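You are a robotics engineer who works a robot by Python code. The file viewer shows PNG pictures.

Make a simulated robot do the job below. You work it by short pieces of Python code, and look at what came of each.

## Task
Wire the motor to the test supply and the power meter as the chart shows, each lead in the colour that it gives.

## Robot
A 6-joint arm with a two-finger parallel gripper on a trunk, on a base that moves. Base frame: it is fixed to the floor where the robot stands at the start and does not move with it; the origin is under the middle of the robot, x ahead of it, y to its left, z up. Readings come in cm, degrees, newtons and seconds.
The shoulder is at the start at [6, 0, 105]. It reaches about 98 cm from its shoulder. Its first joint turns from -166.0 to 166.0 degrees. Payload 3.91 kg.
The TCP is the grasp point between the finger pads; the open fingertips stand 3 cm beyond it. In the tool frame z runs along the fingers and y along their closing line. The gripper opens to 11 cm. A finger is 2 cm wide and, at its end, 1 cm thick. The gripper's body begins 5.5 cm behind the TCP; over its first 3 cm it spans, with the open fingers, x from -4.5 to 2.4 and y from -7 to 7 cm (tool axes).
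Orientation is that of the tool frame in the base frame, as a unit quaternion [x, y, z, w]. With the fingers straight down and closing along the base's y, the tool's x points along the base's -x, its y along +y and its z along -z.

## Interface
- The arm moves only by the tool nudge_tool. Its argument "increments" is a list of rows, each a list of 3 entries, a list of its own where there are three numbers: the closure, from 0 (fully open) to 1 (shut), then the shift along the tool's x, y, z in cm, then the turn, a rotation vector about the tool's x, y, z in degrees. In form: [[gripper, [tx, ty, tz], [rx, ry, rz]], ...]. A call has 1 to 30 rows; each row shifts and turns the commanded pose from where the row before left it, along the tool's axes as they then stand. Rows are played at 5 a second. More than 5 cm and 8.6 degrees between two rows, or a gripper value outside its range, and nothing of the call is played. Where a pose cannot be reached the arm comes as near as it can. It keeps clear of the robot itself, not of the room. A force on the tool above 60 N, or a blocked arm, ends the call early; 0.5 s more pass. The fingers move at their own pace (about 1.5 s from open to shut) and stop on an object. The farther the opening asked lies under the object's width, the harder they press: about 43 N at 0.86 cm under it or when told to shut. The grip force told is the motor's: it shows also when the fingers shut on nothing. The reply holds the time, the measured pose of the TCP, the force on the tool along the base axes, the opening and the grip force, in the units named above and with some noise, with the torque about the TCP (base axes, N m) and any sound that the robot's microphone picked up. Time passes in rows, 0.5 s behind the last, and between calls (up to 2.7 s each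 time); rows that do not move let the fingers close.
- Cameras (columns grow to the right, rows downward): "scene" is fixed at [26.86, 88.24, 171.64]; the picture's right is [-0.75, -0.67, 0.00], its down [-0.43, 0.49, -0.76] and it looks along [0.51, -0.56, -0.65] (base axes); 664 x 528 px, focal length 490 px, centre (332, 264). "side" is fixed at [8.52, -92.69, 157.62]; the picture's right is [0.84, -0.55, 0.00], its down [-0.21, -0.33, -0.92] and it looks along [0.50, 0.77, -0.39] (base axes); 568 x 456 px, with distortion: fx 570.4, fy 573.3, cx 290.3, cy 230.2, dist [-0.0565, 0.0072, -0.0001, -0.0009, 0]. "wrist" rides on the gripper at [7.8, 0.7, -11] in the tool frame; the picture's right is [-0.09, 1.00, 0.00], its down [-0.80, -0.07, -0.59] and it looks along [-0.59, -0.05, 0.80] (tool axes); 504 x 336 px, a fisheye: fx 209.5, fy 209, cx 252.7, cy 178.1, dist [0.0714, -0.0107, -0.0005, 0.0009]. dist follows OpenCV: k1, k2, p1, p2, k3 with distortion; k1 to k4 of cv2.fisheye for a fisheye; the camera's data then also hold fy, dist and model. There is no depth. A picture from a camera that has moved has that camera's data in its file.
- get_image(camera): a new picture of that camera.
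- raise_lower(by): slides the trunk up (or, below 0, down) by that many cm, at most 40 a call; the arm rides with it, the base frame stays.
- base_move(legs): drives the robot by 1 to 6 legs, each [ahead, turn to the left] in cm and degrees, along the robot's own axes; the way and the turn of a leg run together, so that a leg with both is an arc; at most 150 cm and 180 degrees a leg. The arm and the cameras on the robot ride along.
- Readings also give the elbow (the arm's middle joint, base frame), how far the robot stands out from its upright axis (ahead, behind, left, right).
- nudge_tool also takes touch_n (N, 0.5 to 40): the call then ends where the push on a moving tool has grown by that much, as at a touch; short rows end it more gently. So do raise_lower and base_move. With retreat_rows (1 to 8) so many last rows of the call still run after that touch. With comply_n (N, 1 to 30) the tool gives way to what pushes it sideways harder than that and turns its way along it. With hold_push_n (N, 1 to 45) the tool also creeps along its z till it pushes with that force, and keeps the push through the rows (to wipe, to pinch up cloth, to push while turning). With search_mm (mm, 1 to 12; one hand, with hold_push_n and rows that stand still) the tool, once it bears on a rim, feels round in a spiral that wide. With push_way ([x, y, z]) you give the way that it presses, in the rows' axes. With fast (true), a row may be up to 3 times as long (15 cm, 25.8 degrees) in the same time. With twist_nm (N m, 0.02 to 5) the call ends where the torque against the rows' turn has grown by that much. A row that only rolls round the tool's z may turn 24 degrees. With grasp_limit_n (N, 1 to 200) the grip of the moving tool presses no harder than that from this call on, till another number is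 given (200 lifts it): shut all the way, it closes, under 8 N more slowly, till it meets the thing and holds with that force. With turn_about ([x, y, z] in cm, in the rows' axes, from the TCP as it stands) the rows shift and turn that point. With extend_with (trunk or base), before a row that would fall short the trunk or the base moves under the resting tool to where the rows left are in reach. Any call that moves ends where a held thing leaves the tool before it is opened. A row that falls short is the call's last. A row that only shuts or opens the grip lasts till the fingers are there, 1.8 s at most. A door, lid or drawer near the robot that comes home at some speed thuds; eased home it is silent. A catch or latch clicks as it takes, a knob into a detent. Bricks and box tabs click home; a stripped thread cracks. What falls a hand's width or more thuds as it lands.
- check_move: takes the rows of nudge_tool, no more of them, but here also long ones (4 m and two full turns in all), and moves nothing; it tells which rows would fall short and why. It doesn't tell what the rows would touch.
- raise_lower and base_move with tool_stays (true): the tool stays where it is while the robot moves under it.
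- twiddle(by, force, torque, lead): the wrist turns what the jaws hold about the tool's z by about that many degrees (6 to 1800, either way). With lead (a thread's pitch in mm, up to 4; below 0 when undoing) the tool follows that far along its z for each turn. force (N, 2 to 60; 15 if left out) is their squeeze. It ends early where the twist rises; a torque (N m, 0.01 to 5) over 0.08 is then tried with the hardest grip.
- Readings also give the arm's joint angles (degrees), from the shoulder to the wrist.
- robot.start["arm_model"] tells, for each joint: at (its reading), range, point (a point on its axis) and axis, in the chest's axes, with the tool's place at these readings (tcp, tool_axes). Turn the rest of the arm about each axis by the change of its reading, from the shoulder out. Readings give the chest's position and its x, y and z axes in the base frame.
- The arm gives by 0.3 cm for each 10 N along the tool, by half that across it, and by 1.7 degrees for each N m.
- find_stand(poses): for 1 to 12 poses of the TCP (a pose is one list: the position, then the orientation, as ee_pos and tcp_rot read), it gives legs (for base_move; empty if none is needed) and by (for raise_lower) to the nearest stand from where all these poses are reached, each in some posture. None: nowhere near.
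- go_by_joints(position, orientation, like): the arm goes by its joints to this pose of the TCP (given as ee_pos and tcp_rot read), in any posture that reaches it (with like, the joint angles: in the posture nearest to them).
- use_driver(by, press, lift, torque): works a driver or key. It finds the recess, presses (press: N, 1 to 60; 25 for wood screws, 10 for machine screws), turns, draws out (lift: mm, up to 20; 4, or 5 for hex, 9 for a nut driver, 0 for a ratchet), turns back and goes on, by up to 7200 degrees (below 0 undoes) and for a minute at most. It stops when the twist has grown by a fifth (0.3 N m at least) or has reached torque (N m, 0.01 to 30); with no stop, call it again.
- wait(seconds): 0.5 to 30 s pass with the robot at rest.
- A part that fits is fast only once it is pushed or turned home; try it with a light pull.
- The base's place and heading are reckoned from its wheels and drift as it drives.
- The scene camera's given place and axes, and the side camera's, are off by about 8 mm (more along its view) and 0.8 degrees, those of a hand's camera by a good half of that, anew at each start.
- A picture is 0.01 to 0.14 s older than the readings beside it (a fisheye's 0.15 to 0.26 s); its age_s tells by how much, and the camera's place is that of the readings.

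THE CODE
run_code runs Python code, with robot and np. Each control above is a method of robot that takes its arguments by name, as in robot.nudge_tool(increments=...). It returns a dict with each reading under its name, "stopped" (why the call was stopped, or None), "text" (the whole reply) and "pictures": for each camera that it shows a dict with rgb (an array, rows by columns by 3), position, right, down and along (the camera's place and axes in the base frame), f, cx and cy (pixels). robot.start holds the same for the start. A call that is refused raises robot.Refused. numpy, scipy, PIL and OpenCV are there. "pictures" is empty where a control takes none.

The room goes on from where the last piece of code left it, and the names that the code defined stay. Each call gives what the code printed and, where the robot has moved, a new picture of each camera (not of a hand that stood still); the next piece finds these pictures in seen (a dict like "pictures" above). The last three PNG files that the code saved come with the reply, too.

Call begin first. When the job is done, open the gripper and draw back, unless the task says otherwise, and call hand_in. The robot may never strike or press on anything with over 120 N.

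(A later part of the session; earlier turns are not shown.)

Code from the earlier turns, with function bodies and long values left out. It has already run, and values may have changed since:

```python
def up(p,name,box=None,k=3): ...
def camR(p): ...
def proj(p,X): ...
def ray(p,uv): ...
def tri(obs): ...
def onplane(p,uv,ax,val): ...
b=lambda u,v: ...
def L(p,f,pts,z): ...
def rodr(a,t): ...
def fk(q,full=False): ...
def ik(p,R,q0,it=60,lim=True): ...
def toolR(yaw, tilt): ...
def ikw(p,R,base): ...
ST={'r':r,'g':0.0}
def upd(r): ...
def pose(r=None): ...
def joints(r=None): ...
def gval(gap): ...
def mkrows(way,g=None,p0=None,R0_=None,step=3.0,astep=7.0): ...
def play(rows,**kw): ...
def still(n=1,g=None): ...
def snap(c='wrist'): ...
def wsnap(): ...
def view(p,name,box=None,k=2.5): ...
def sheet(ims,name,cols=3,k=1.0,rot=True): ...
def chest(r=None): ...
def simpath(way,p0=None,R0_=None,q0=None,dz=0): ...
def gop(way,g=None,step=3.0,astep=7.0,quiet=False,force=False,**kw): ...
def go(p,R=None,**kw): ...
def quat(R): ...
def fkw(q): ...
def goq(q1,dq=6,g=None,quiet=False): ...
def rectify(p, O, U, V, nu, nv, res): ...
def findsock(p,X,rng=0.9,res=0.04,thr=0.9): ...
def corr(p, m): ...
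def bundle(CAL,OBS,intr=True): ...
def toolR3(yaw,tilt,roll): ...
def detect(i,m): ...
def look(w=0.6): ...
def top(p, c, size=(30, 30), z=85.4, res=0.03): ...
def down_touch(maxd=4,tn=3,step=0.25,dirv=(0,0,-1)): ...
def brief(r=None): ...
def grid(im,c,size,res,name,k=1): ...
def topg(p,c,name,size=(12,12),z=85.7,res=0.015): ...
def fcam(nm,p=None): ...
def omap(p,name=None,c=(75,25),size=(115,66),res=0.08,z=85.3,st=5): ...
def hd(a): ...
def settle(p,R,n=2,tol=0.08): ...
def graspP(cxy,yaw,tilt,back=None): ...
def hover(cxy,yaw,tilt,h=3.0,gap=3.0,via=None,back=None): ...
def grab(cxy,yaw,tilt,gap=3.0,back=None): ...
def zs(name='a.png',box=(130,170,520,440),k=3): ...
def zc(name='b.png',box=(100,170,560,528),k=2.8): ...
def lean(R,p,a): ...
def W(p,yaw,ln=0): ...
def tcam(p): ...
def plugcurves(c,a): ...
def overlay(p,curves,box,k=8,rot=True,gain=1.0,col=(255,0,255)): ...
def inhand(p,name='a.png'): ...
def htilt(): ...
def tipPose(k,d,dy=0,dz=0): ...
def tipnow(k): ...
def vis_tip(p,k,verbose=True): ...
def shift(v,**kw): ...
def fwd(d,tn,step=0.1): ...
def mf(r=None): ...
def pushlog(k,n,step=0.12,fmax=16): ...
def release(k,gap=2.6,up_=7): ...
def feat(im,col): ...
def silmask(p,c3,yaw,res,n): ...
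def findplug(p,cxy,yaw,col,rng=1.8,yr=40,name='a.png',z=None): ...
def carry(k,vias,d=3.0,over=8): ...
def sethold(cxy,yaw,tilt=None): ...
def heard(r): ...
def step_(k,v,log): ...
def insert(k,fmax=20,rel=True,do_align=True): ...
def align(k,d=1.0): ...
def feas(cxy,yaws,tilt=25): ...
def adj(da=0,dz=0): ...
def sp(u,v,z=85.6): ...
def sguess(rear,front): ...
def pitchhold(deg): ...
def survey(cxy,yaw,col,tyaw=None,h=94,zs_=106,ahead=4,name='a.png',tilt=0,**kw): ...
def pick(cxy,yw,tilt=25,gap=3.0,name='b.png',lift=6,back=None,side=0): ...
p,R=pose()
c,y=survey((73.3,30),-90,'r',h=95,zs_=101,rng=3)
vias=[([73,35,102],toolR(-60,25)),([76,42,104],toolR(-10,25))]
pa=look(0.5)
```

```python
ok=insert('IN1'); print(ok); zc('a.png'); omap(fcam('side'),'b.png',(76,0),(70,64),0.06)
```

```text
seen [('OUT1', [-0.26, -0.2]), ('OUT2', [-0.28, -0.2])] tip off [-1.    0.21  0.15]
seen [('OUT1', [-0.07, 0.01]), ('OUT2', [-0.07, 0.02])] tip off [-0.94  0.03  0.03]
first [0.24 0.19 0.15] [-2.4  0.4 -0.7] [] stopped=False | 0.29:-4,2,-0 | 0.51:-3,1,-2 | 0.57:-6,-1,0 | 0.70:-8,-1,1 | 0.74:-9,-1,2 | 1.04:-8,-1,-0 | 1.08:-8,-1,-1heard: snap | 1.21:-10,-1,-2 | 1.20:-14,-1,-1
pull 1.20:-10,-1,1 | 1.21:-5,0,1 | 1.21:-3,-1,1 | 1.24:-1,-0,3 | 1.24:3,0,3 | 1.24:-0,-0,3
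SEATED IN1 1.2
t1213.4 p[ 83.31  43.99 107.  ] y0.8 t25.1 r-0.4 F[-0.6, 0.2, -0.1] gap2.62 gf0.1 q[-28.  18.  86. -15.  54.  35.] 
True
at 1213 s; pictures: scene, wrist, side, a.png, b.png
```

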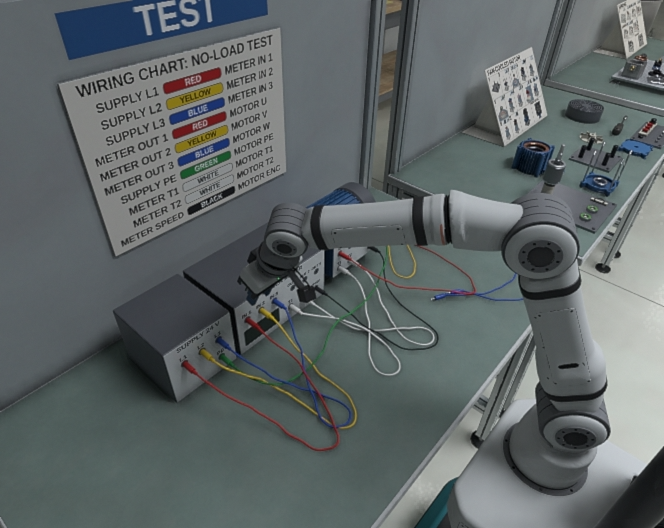

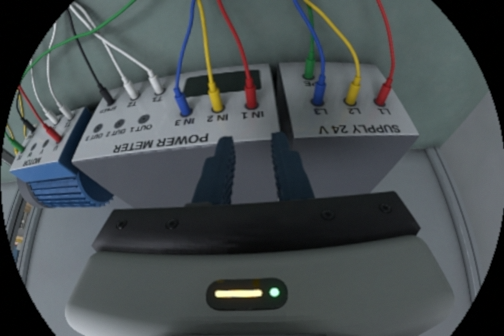

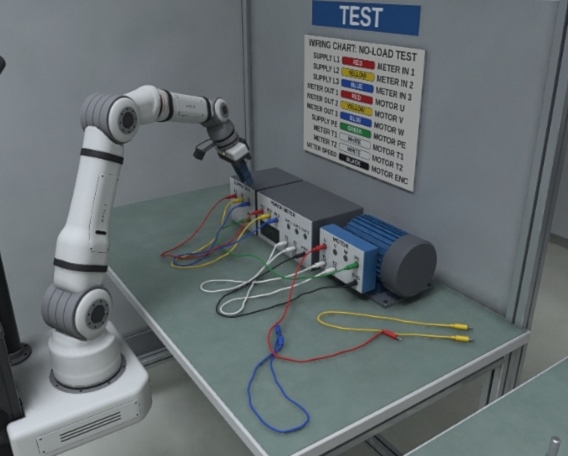

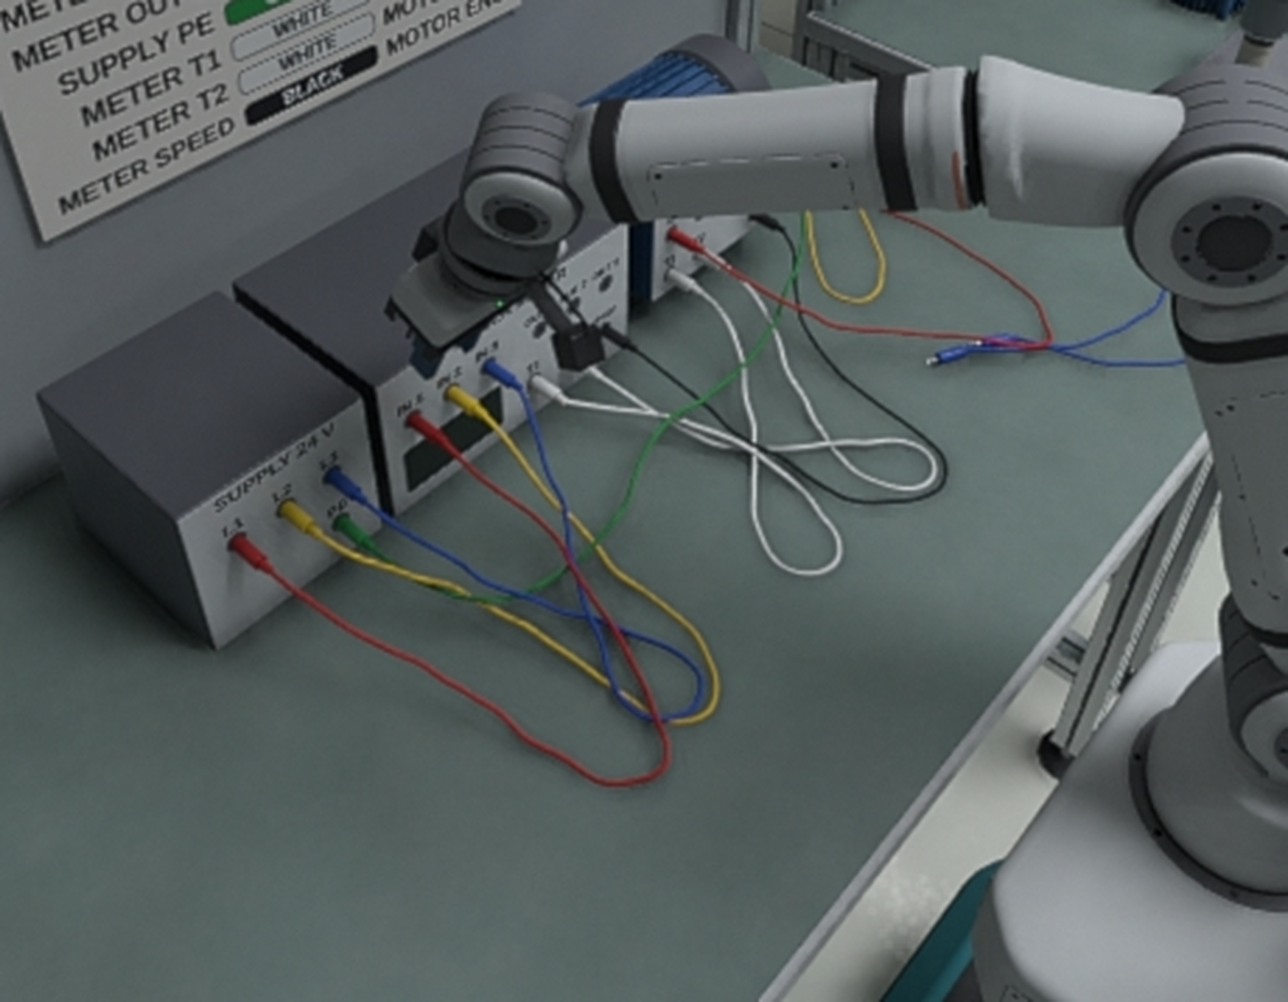

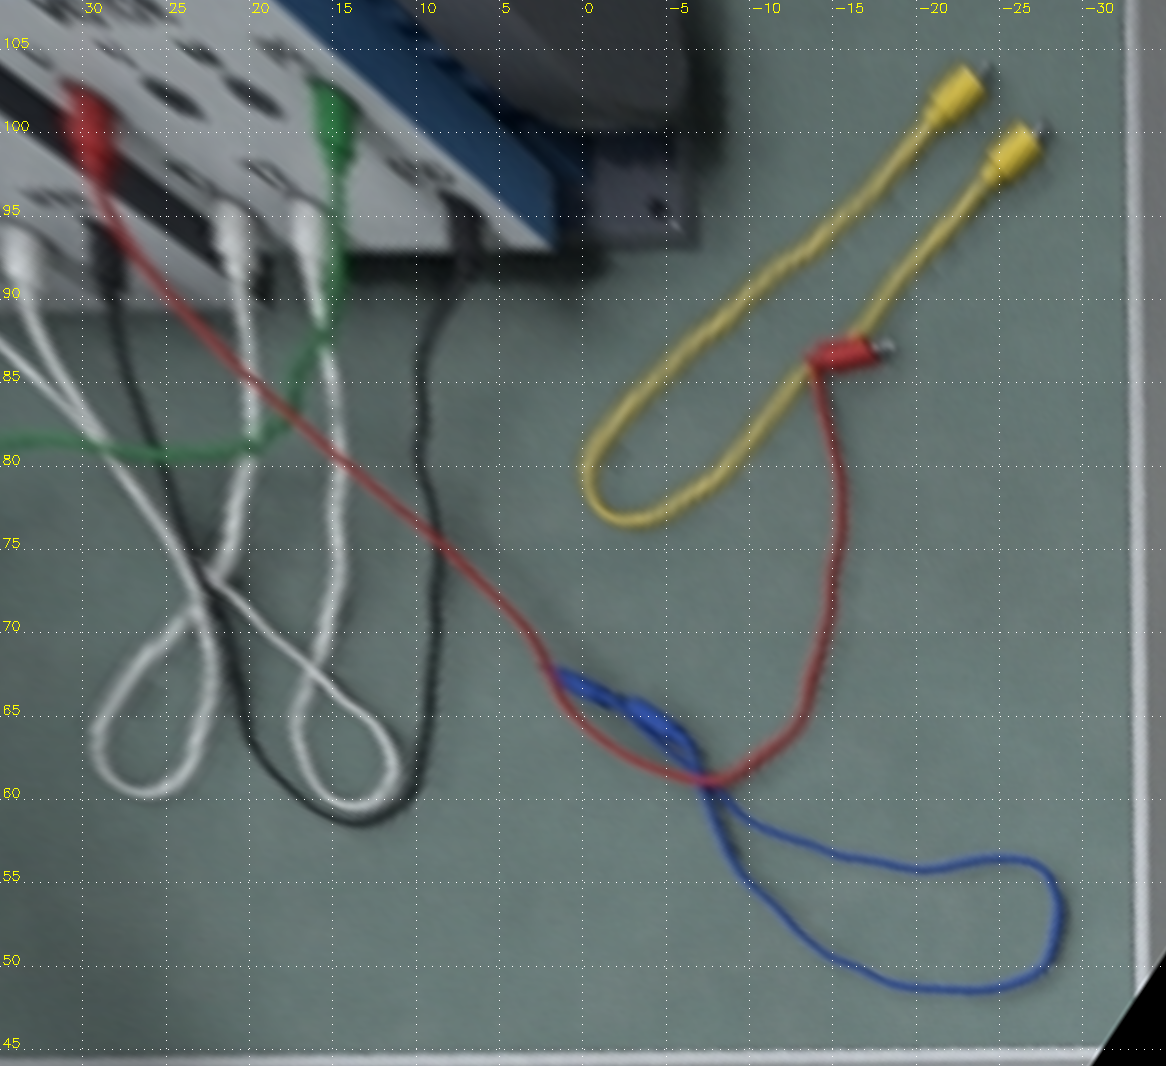

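```python
gop([([76,40,112],toolR(0,20)),([76,0,114],toolR(-30,5))],quiet=True)
c,y=survey((86.3,-16),-80,'r',tyaw=-55,h=96,zs_=112,rng=2.5)
omap(ST['pic'],'b.png',(85,-10),(36,30),0.04)
```

```text
Traceback (most recent call last):
  File "code95", line 2, in <module>
    c,y=survey((86.3,-16),-80,'r',tyaw=-55,h=96,zs_=112,rng=2.5)
        ~~~~~~^^^^^^^^^^^^^^^^^^^^^^^^^^^^^^^^^^^^^^^^^^^^^^^^^^
  File "code58", line 5, in survey
    gop([([p0[0],p0[1],max(zz,p0[2])],None),([p[0],p[1],zz],R),(p,R)],g=gval(6),quiet=True)
    ~~~^^^^^^^^^^^^^^^^^^^^^^^^^^^^^^^^^^^^^^^^^^^^^^^^^^^^^^^^^^^^^^^^^^^^^^^^^^^^^^^^^^^^
  File "code8", line 19, in gop
    if not c_['ok'] and not force: raise RuntimeError('path not ok '+str(c_))
                                   ^^^^^^^^^^^^^^^^^^^^^^^^^^^^^^^^^^^^^^^^^^
RuntimeError: path not ok {'ok': False, 'err': np.float64(0.1053), 'margin': np.float64(0.0), 'q6min': np.float64(81.4), 'qend': array([33., 52., 43.,  0., 85., 23.])}
at 1217 s; pictures: scene, wrist, side
```

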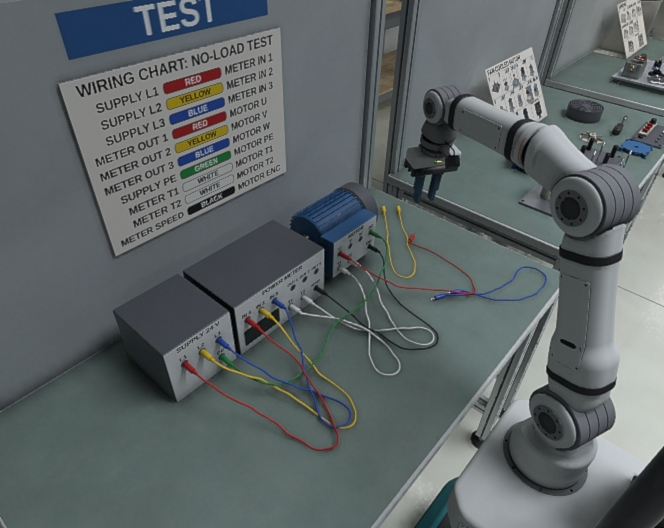

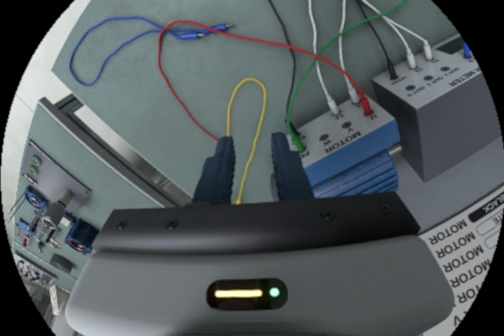

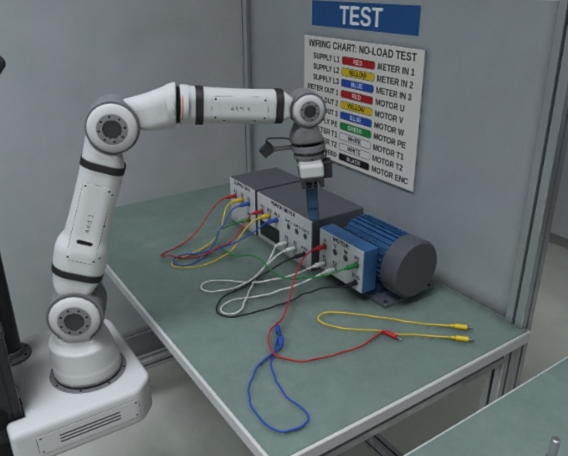

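```python
gop([([77,-12,108],toolR(-45,5)),([80,-16,100],toolR(-50,5))],quiet=True)
c,y=survey((86.3,-16),-80,'r',tyaw=-55,h=95,zs_=98,rng=2.5,tilt=3)
omap(ST['pic'],'b.png',(85,-10),(36,30),0.04)
```

```text
t1222.9 p[ 89.02 -19.18  95.17] y-54.8 t3.0 r0.1 F[0.4, 0.1, 0.1] gap6.03 gf0.0 q[32. 50. 48. -1. 79. 24.] ['mean force: [-0.04, 0.27, -0.06]']
plug [ 86.34 -16.16] yaw -76.0 score 42.7
at 1223 s; pictures: scene, wrist, side, a.png, b.png
```

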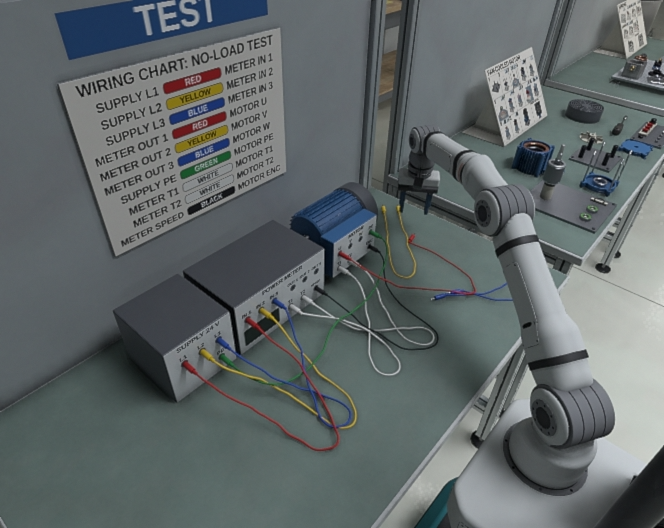

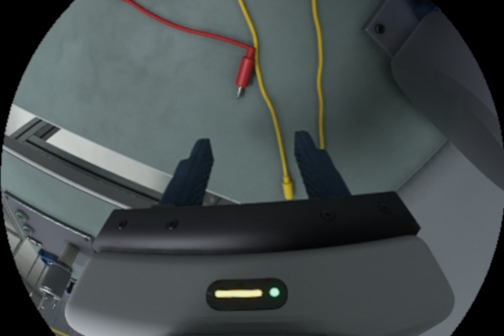

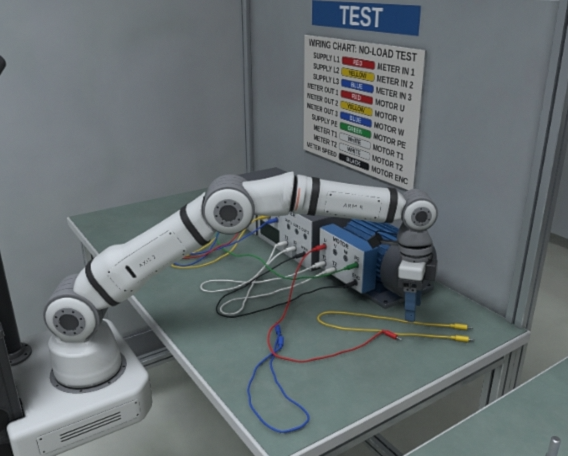

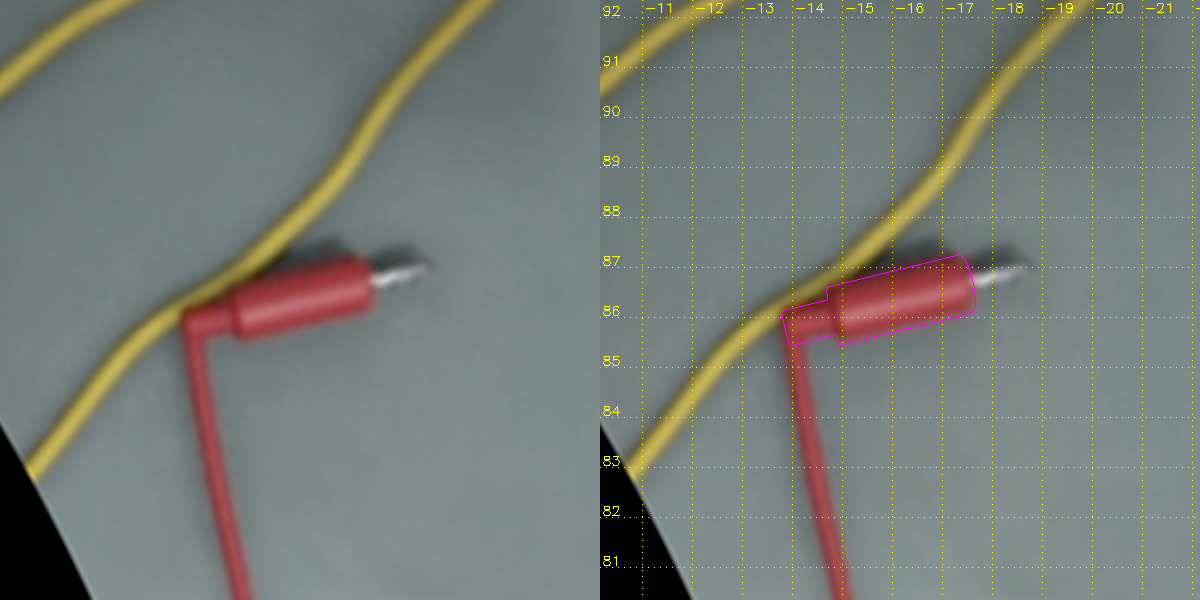

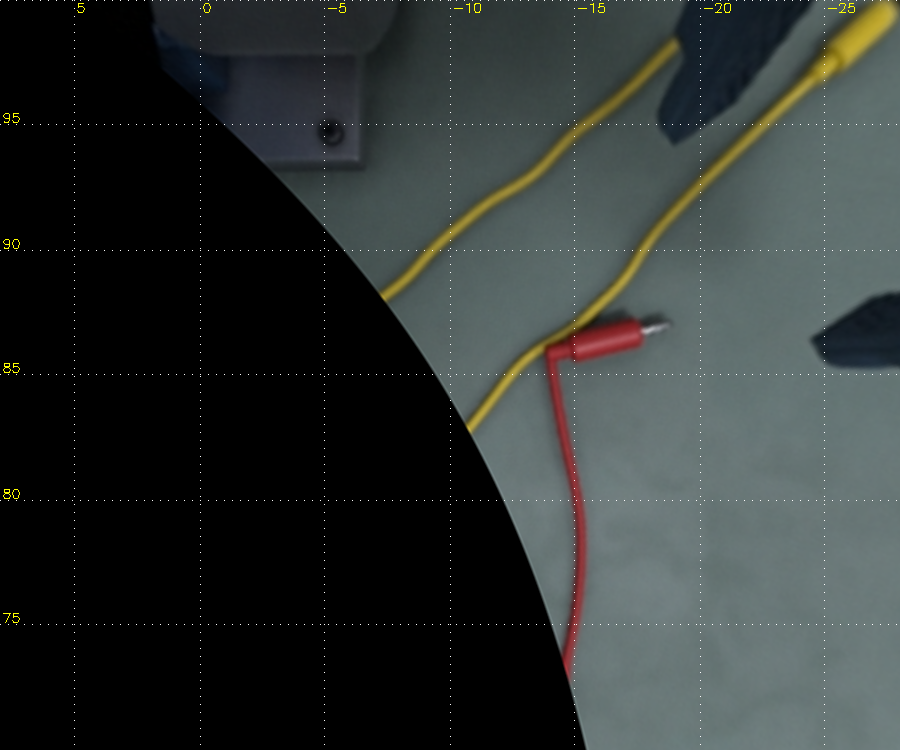

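```python
hover((79.5,-15.1),-8,0,3,2.4,via=96)
grab((79.5,-15.1),-8,0,2.4)
p,R=pose()
gop([(p+[-1,-0.5,0.5],None),(p+[-8,-4,0.5],None)],step=0.5,touch_n=3.5)
play(still(3,gval(3))); p,R=pose(); gop([(p+[0,0,7],None)],step=1.5)
c,y=survey((79.3,-18),-15,'r',h=95,zs_=95,rng=3,yr=65,tilt=0)
omap(ST['pic'],'b.png',(80,-15),(36,30),0.04)
```

```text
t1226.6 p[ 79.39 -15.12  91.29] y-7.7 t0.0 r-0.6 F[0.1, -0.2, 0.7] gap2.44 gf0.1 q[ 34.  36.  81.  -0.  63. -25.] 
t1231.1 p[ 79.49 -15.    88.05] y-8.1 t-0.2 r-0.1 F[-0.3, -0.2, 1.5] gap2.44 gf0.0 q[ 34.  38.  83.  -0.  60. -25.] ["stopped in row 8: the force on the tool changed by as much as was asked; the commanded pose now lies on the row's line, as far along as the tool got"]
above table 0.05
t1232.5 p[ 79.5  -14.99  88.05] y-8.1 t-0.2 r-0.1 F[0.4, 0.2, 0.0] gap0.17 gf43.0 q[ 34.  38.  83.  -0.  60. -25.] ['mean force: [0.11, 0.03, 0.93]']
t1236.7 p[ 71.59 -18.99  88.52] y-8.1 t-0.2 r-0.1 F[-0.3, -0.1, 0.1] gap0.17 gf43.0 q[ 41.  32.  92.  -0.  56. -32.] 
t1239.6 p[ 71.66 -19.22  95.47] y-8.4 t-0.3 r-0.0 F[0.2, 0.2, -0.2] gap2.99 gf0.0 q[ 42.  28.  87.  -0.  66. -33.] 
t1242.8 p[ 83.15 -18.71  95.29] y-14.5 t-0.2 r-0.3 F[-0.3, 0.0, 0.0] gap5.98 gf0.1 q[ 35.  42.  63.  -0.  75. -19.] ['mean force: [-0.2, -0.05, 0.24]']
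plug [ 79.42 -21.04] yaw -55.0 score 54.2
at 1243 s; pictures: scene, wrist, side, a.png, b.png
```

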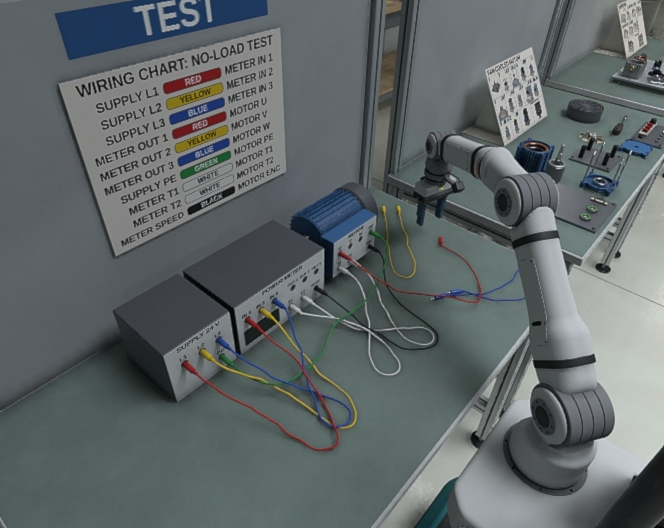

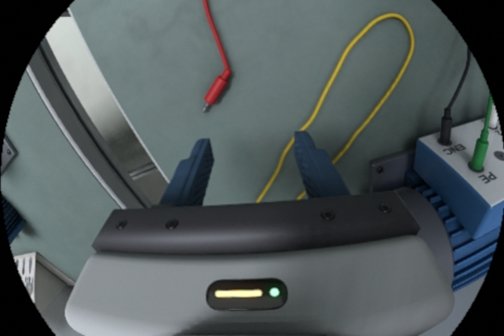

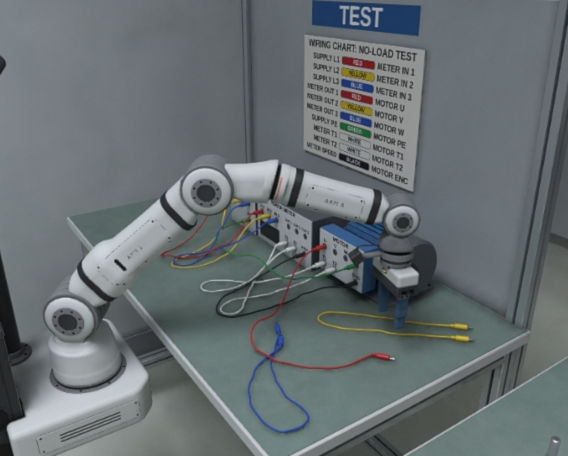

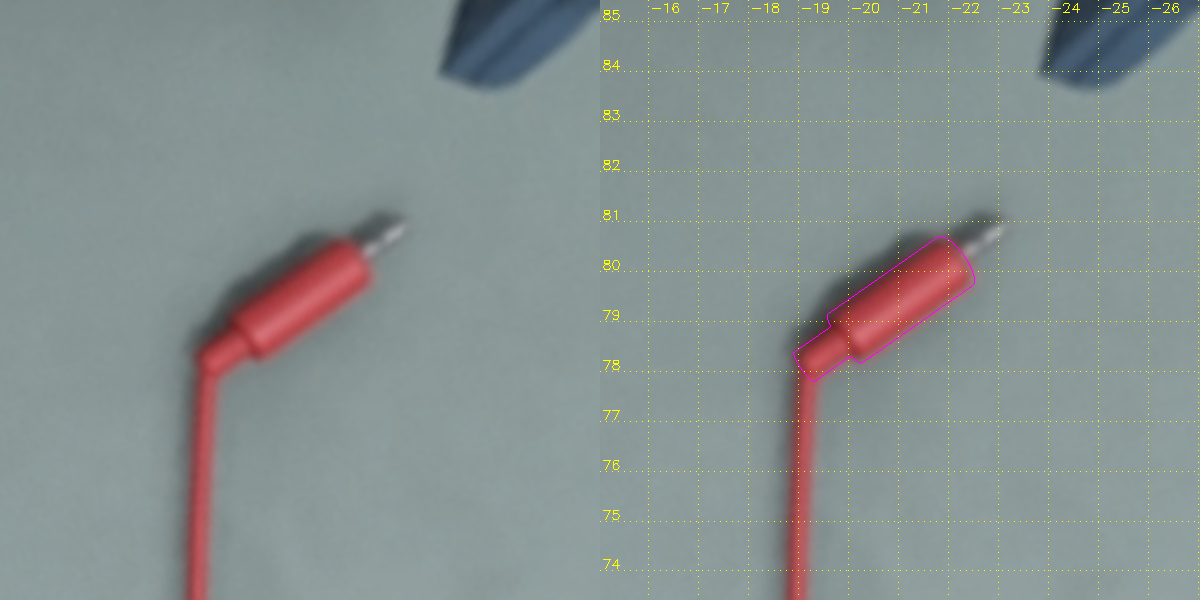

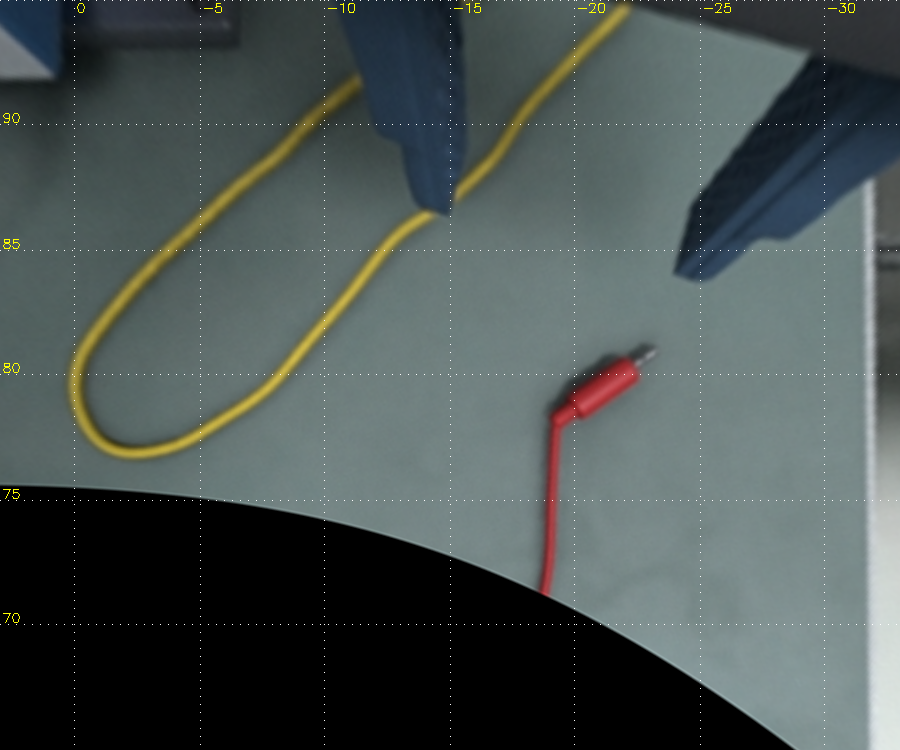

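```python
feas(c,[y])
pick(c,y,25,2.8)
```

```text
-55.0 [ 35.  31.  98. -18.  29.  35.] 0.0
t1249.3 p[ 78.54 -19.96  88.05] y-54.9 t25.0 r-0.0 F[0.2, 0.6, 0.8] gap2.81 gf0.0 q[ 35.  31.  98. -18.  29.  34.] ["stopped in row 8: the force on the tool changed by as much as was asked; the commanded pose now lies on the row's line, as far along as the tool got"]
above table -0.07
t1250.4 p[ 78.56 -19.95  88.05] y-54.9 t25.0 r-0.0 F[0.8, 0.0, 0.7] gap1.0 gf43.4 q[ 35.  31.  98. -18.  29.  34.] ['mean force: [0.33, 0.5, 0.63]']
held centre [-0.19  0.    2.87] along 1.39 tilt 25.0
t1252.8 p[ 78.42 -19.84  94.25] y-54.9 t25.0 r-0.0 F[-0.7, 0.0, -0.5] gap1.0 gf43.0 q[ 35.  27.  94. -14.  36.  30.] ['mean force: [0.16, -0.02, 0.16]']
at 1253 s; pictures: scene, wrist, side, b.png
```

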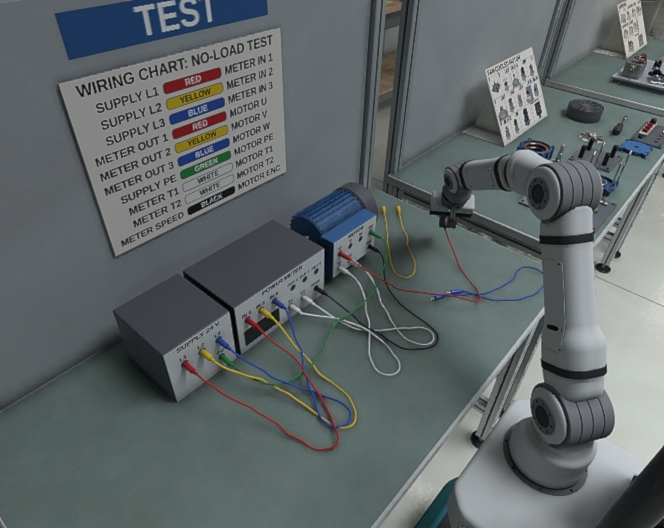

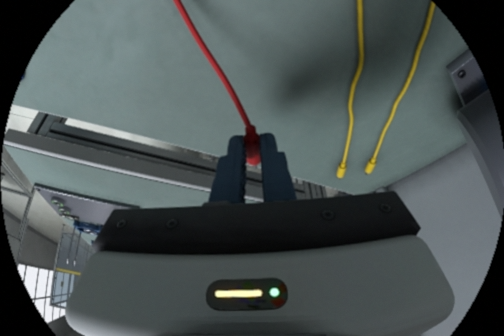

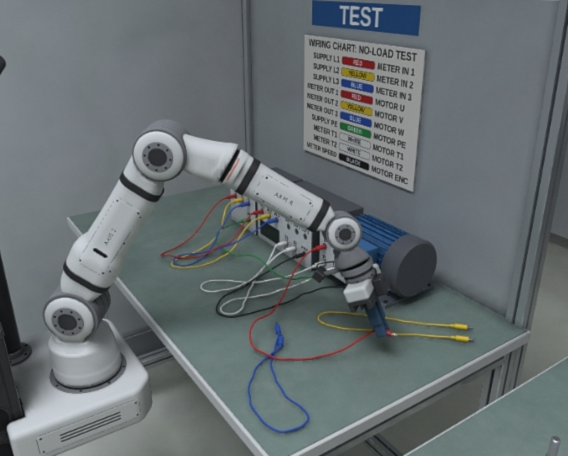

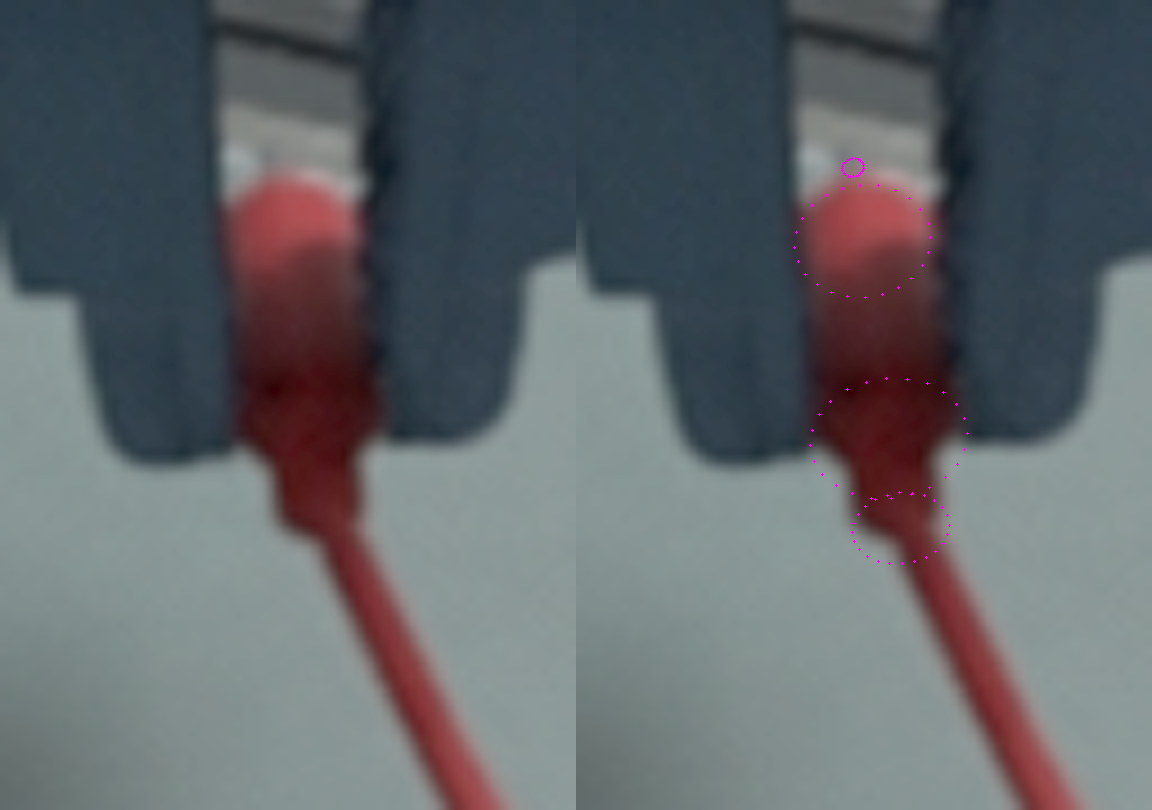

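```python
adj(0.12,0.03)
way=[([72,-17,112],toolR(-45,25)),([68,-8,128],toolR(-35,30))]
print(simpath(way)); gop(way,step=0.8,astep=3,touch_n=4)
zs('a.png',(150,120,490,440),3.5)
```

```text
{'ok': True, 'err': np.float64(0.0), 'margin': np.float64(43.8), 'q6min': np.float64(37.1), 'qend': array([34., -3., 82., -1., 71.,  2.])}
t1268.9 p[ 68.07  -8.21 127.91] y-35.2 t29.9 r0.4 F[-0.4, -0.4, -0.5] gap1.0 gf42.5 q[34. -2. 81. -1. 71.  2.]
at 1269 s; pictures: scene, wrist, side, a.png
```

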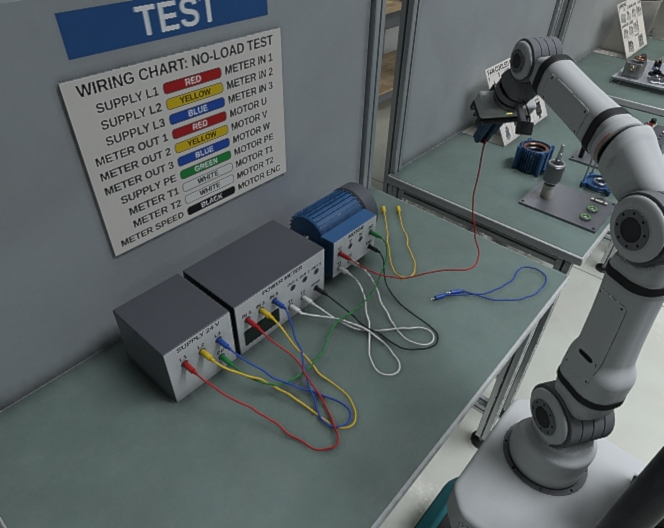

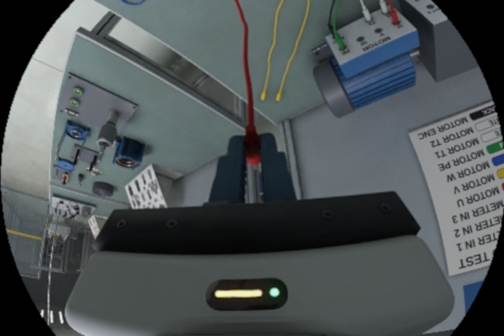

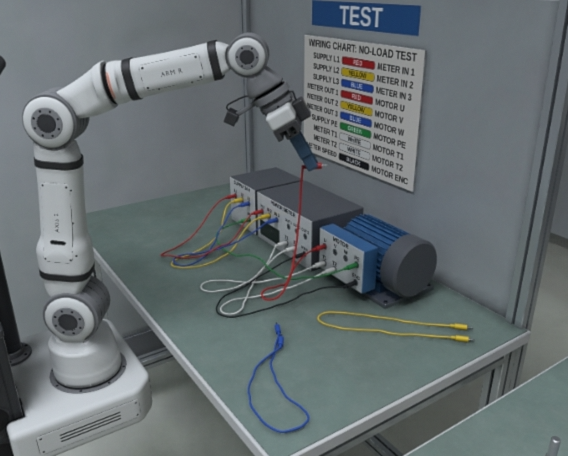

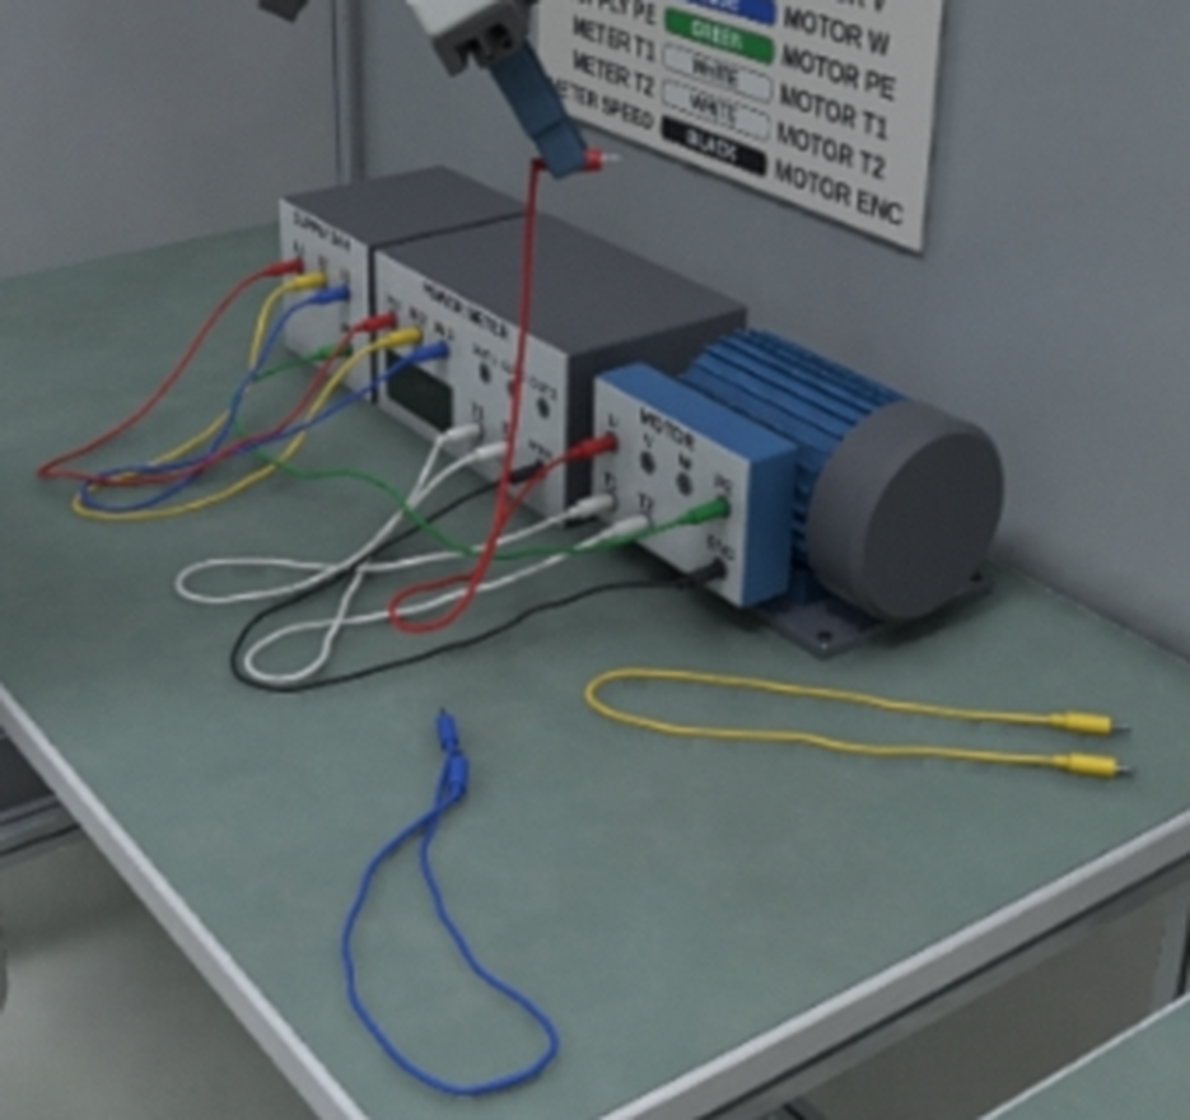

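```python
p,R=tipPose('OUT1',2.0)
way=[([68,15,128],toolR(-10,27)),([68,30,124],toolR(0,25)),([72,31,110],toolR(0,25)),(p+[-2,0,6],R),(p,R)]
print(simpath(way)); gop(way,step=1.2,astep=3); play(still(2))
pa=look(0.5); print(vis_tip(pa,'OUT1')); view(pa,'b.png',(130,60,380,260),4)
```

```text
{'ok': True, 'err': np.float64(0.0), 'margin': np.float64(36.9), 'q6min': np.float64(33.6), 'qend': array([-13.,  16., 107., -10.,  34.,  21.])}
t1283.0 p[83.22 29.72 96.46] y0.5 t24.8 r-0.5 F[0.0, -0.3, 0.1] gap1.0 gf42.8 q[-13.  16. 107. -11.  33.  21.] 
seen [('OUT3', [-0.02, -0.0])] tip off [-2.15 -0.1  -0.4 ]
[-2.15 -0.1  -0.4 ]
at 1284 s; pictures: scene, wrist, side, b.png
```

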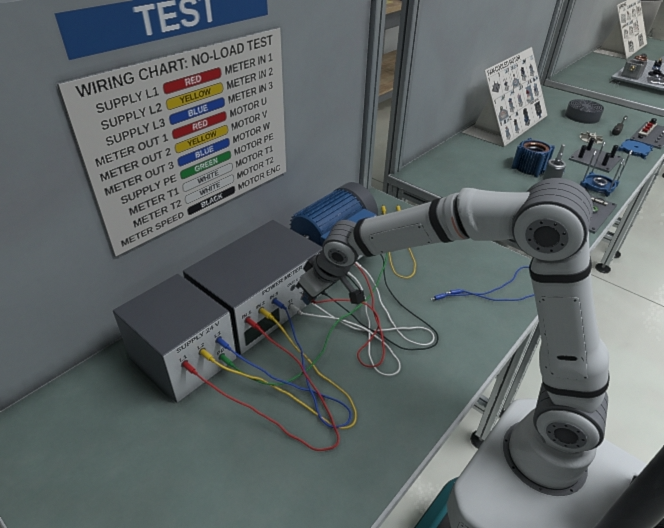

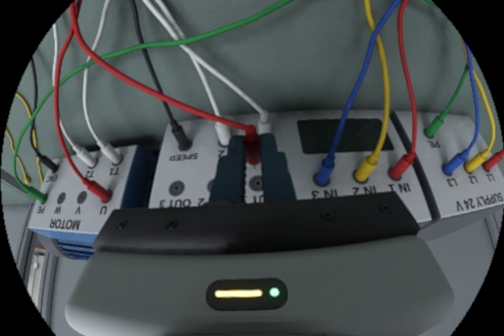

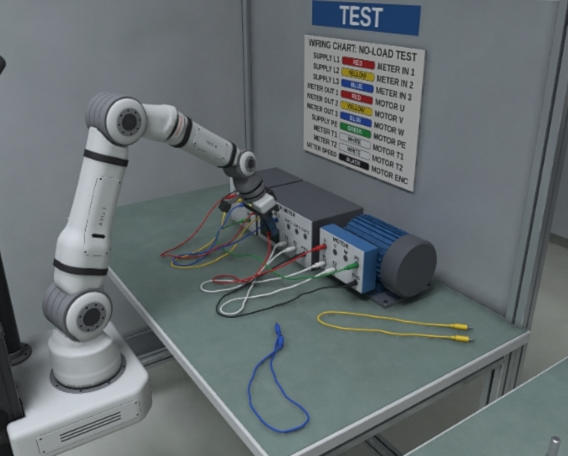

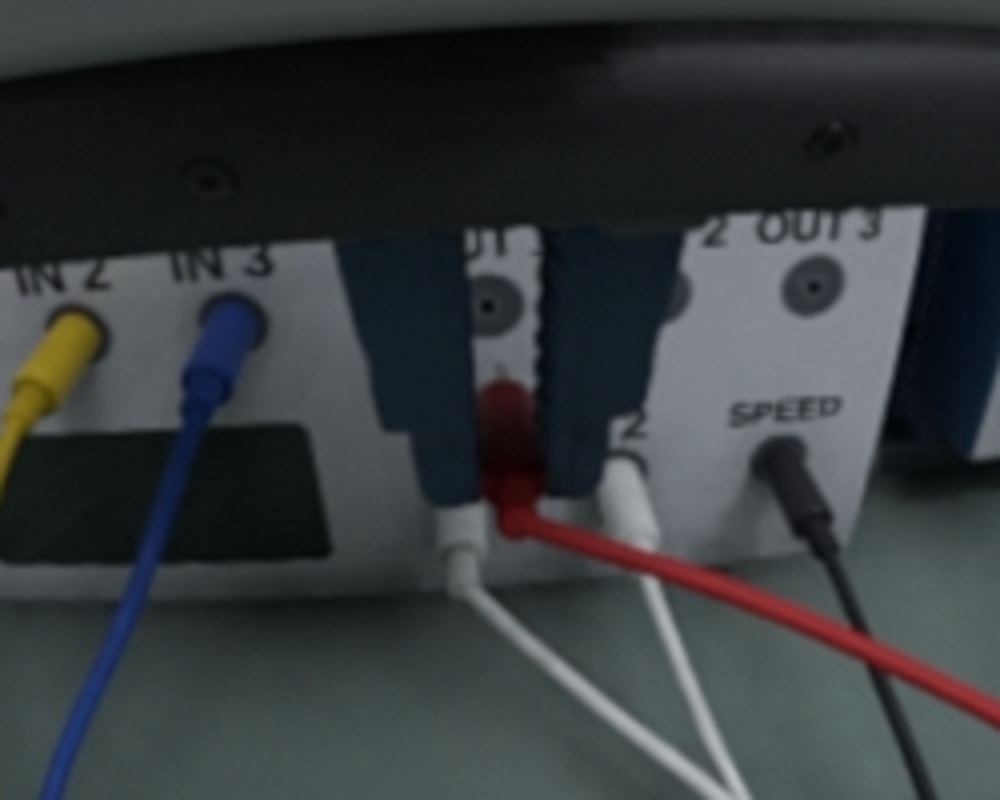

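```python
ok=insert('OUT1'); print(ok); zc('a.png'); view(look(),'b.png',(0,0,504,336),2)
```

```text
seen [('OUT3', [-0.07, 0.02])] tip off [-0.72  0.03  0.1 ]
first [ 0.35 -0.04  0.01] [-4.1 -1.6 -1.9] [] stopped=False | 0.76:-3,-2,-1 | 0.63:-5,-1,-2 | 0.68:-7,-3,-2 | 0.74:-10,-1,-0 | 1.07:-9,-2,-1 | 1.24:-8,-2,0heard: snap | 1.27:-11,-2,0 | 1.28:-16,-1,-0
pull 1.27:-11,-1,-0 | 1.28:-8,0,-0 | 1.27:-1,0,-0 | 1.27:2,2,0 | 1.27:0,0,1
SEATED OUT1 1.28
t1304.3 p[ 83.59  29.96 107.2 ] y0.9 t25.1 r0.3 F[0.9, 0.5, -0.2] gap2.62 gf0.0 q[-13.  11.  96.  -7.  48.  16.] 
True
at 1305 s; pictures: scene, wrist, side, a.png, b.png
```

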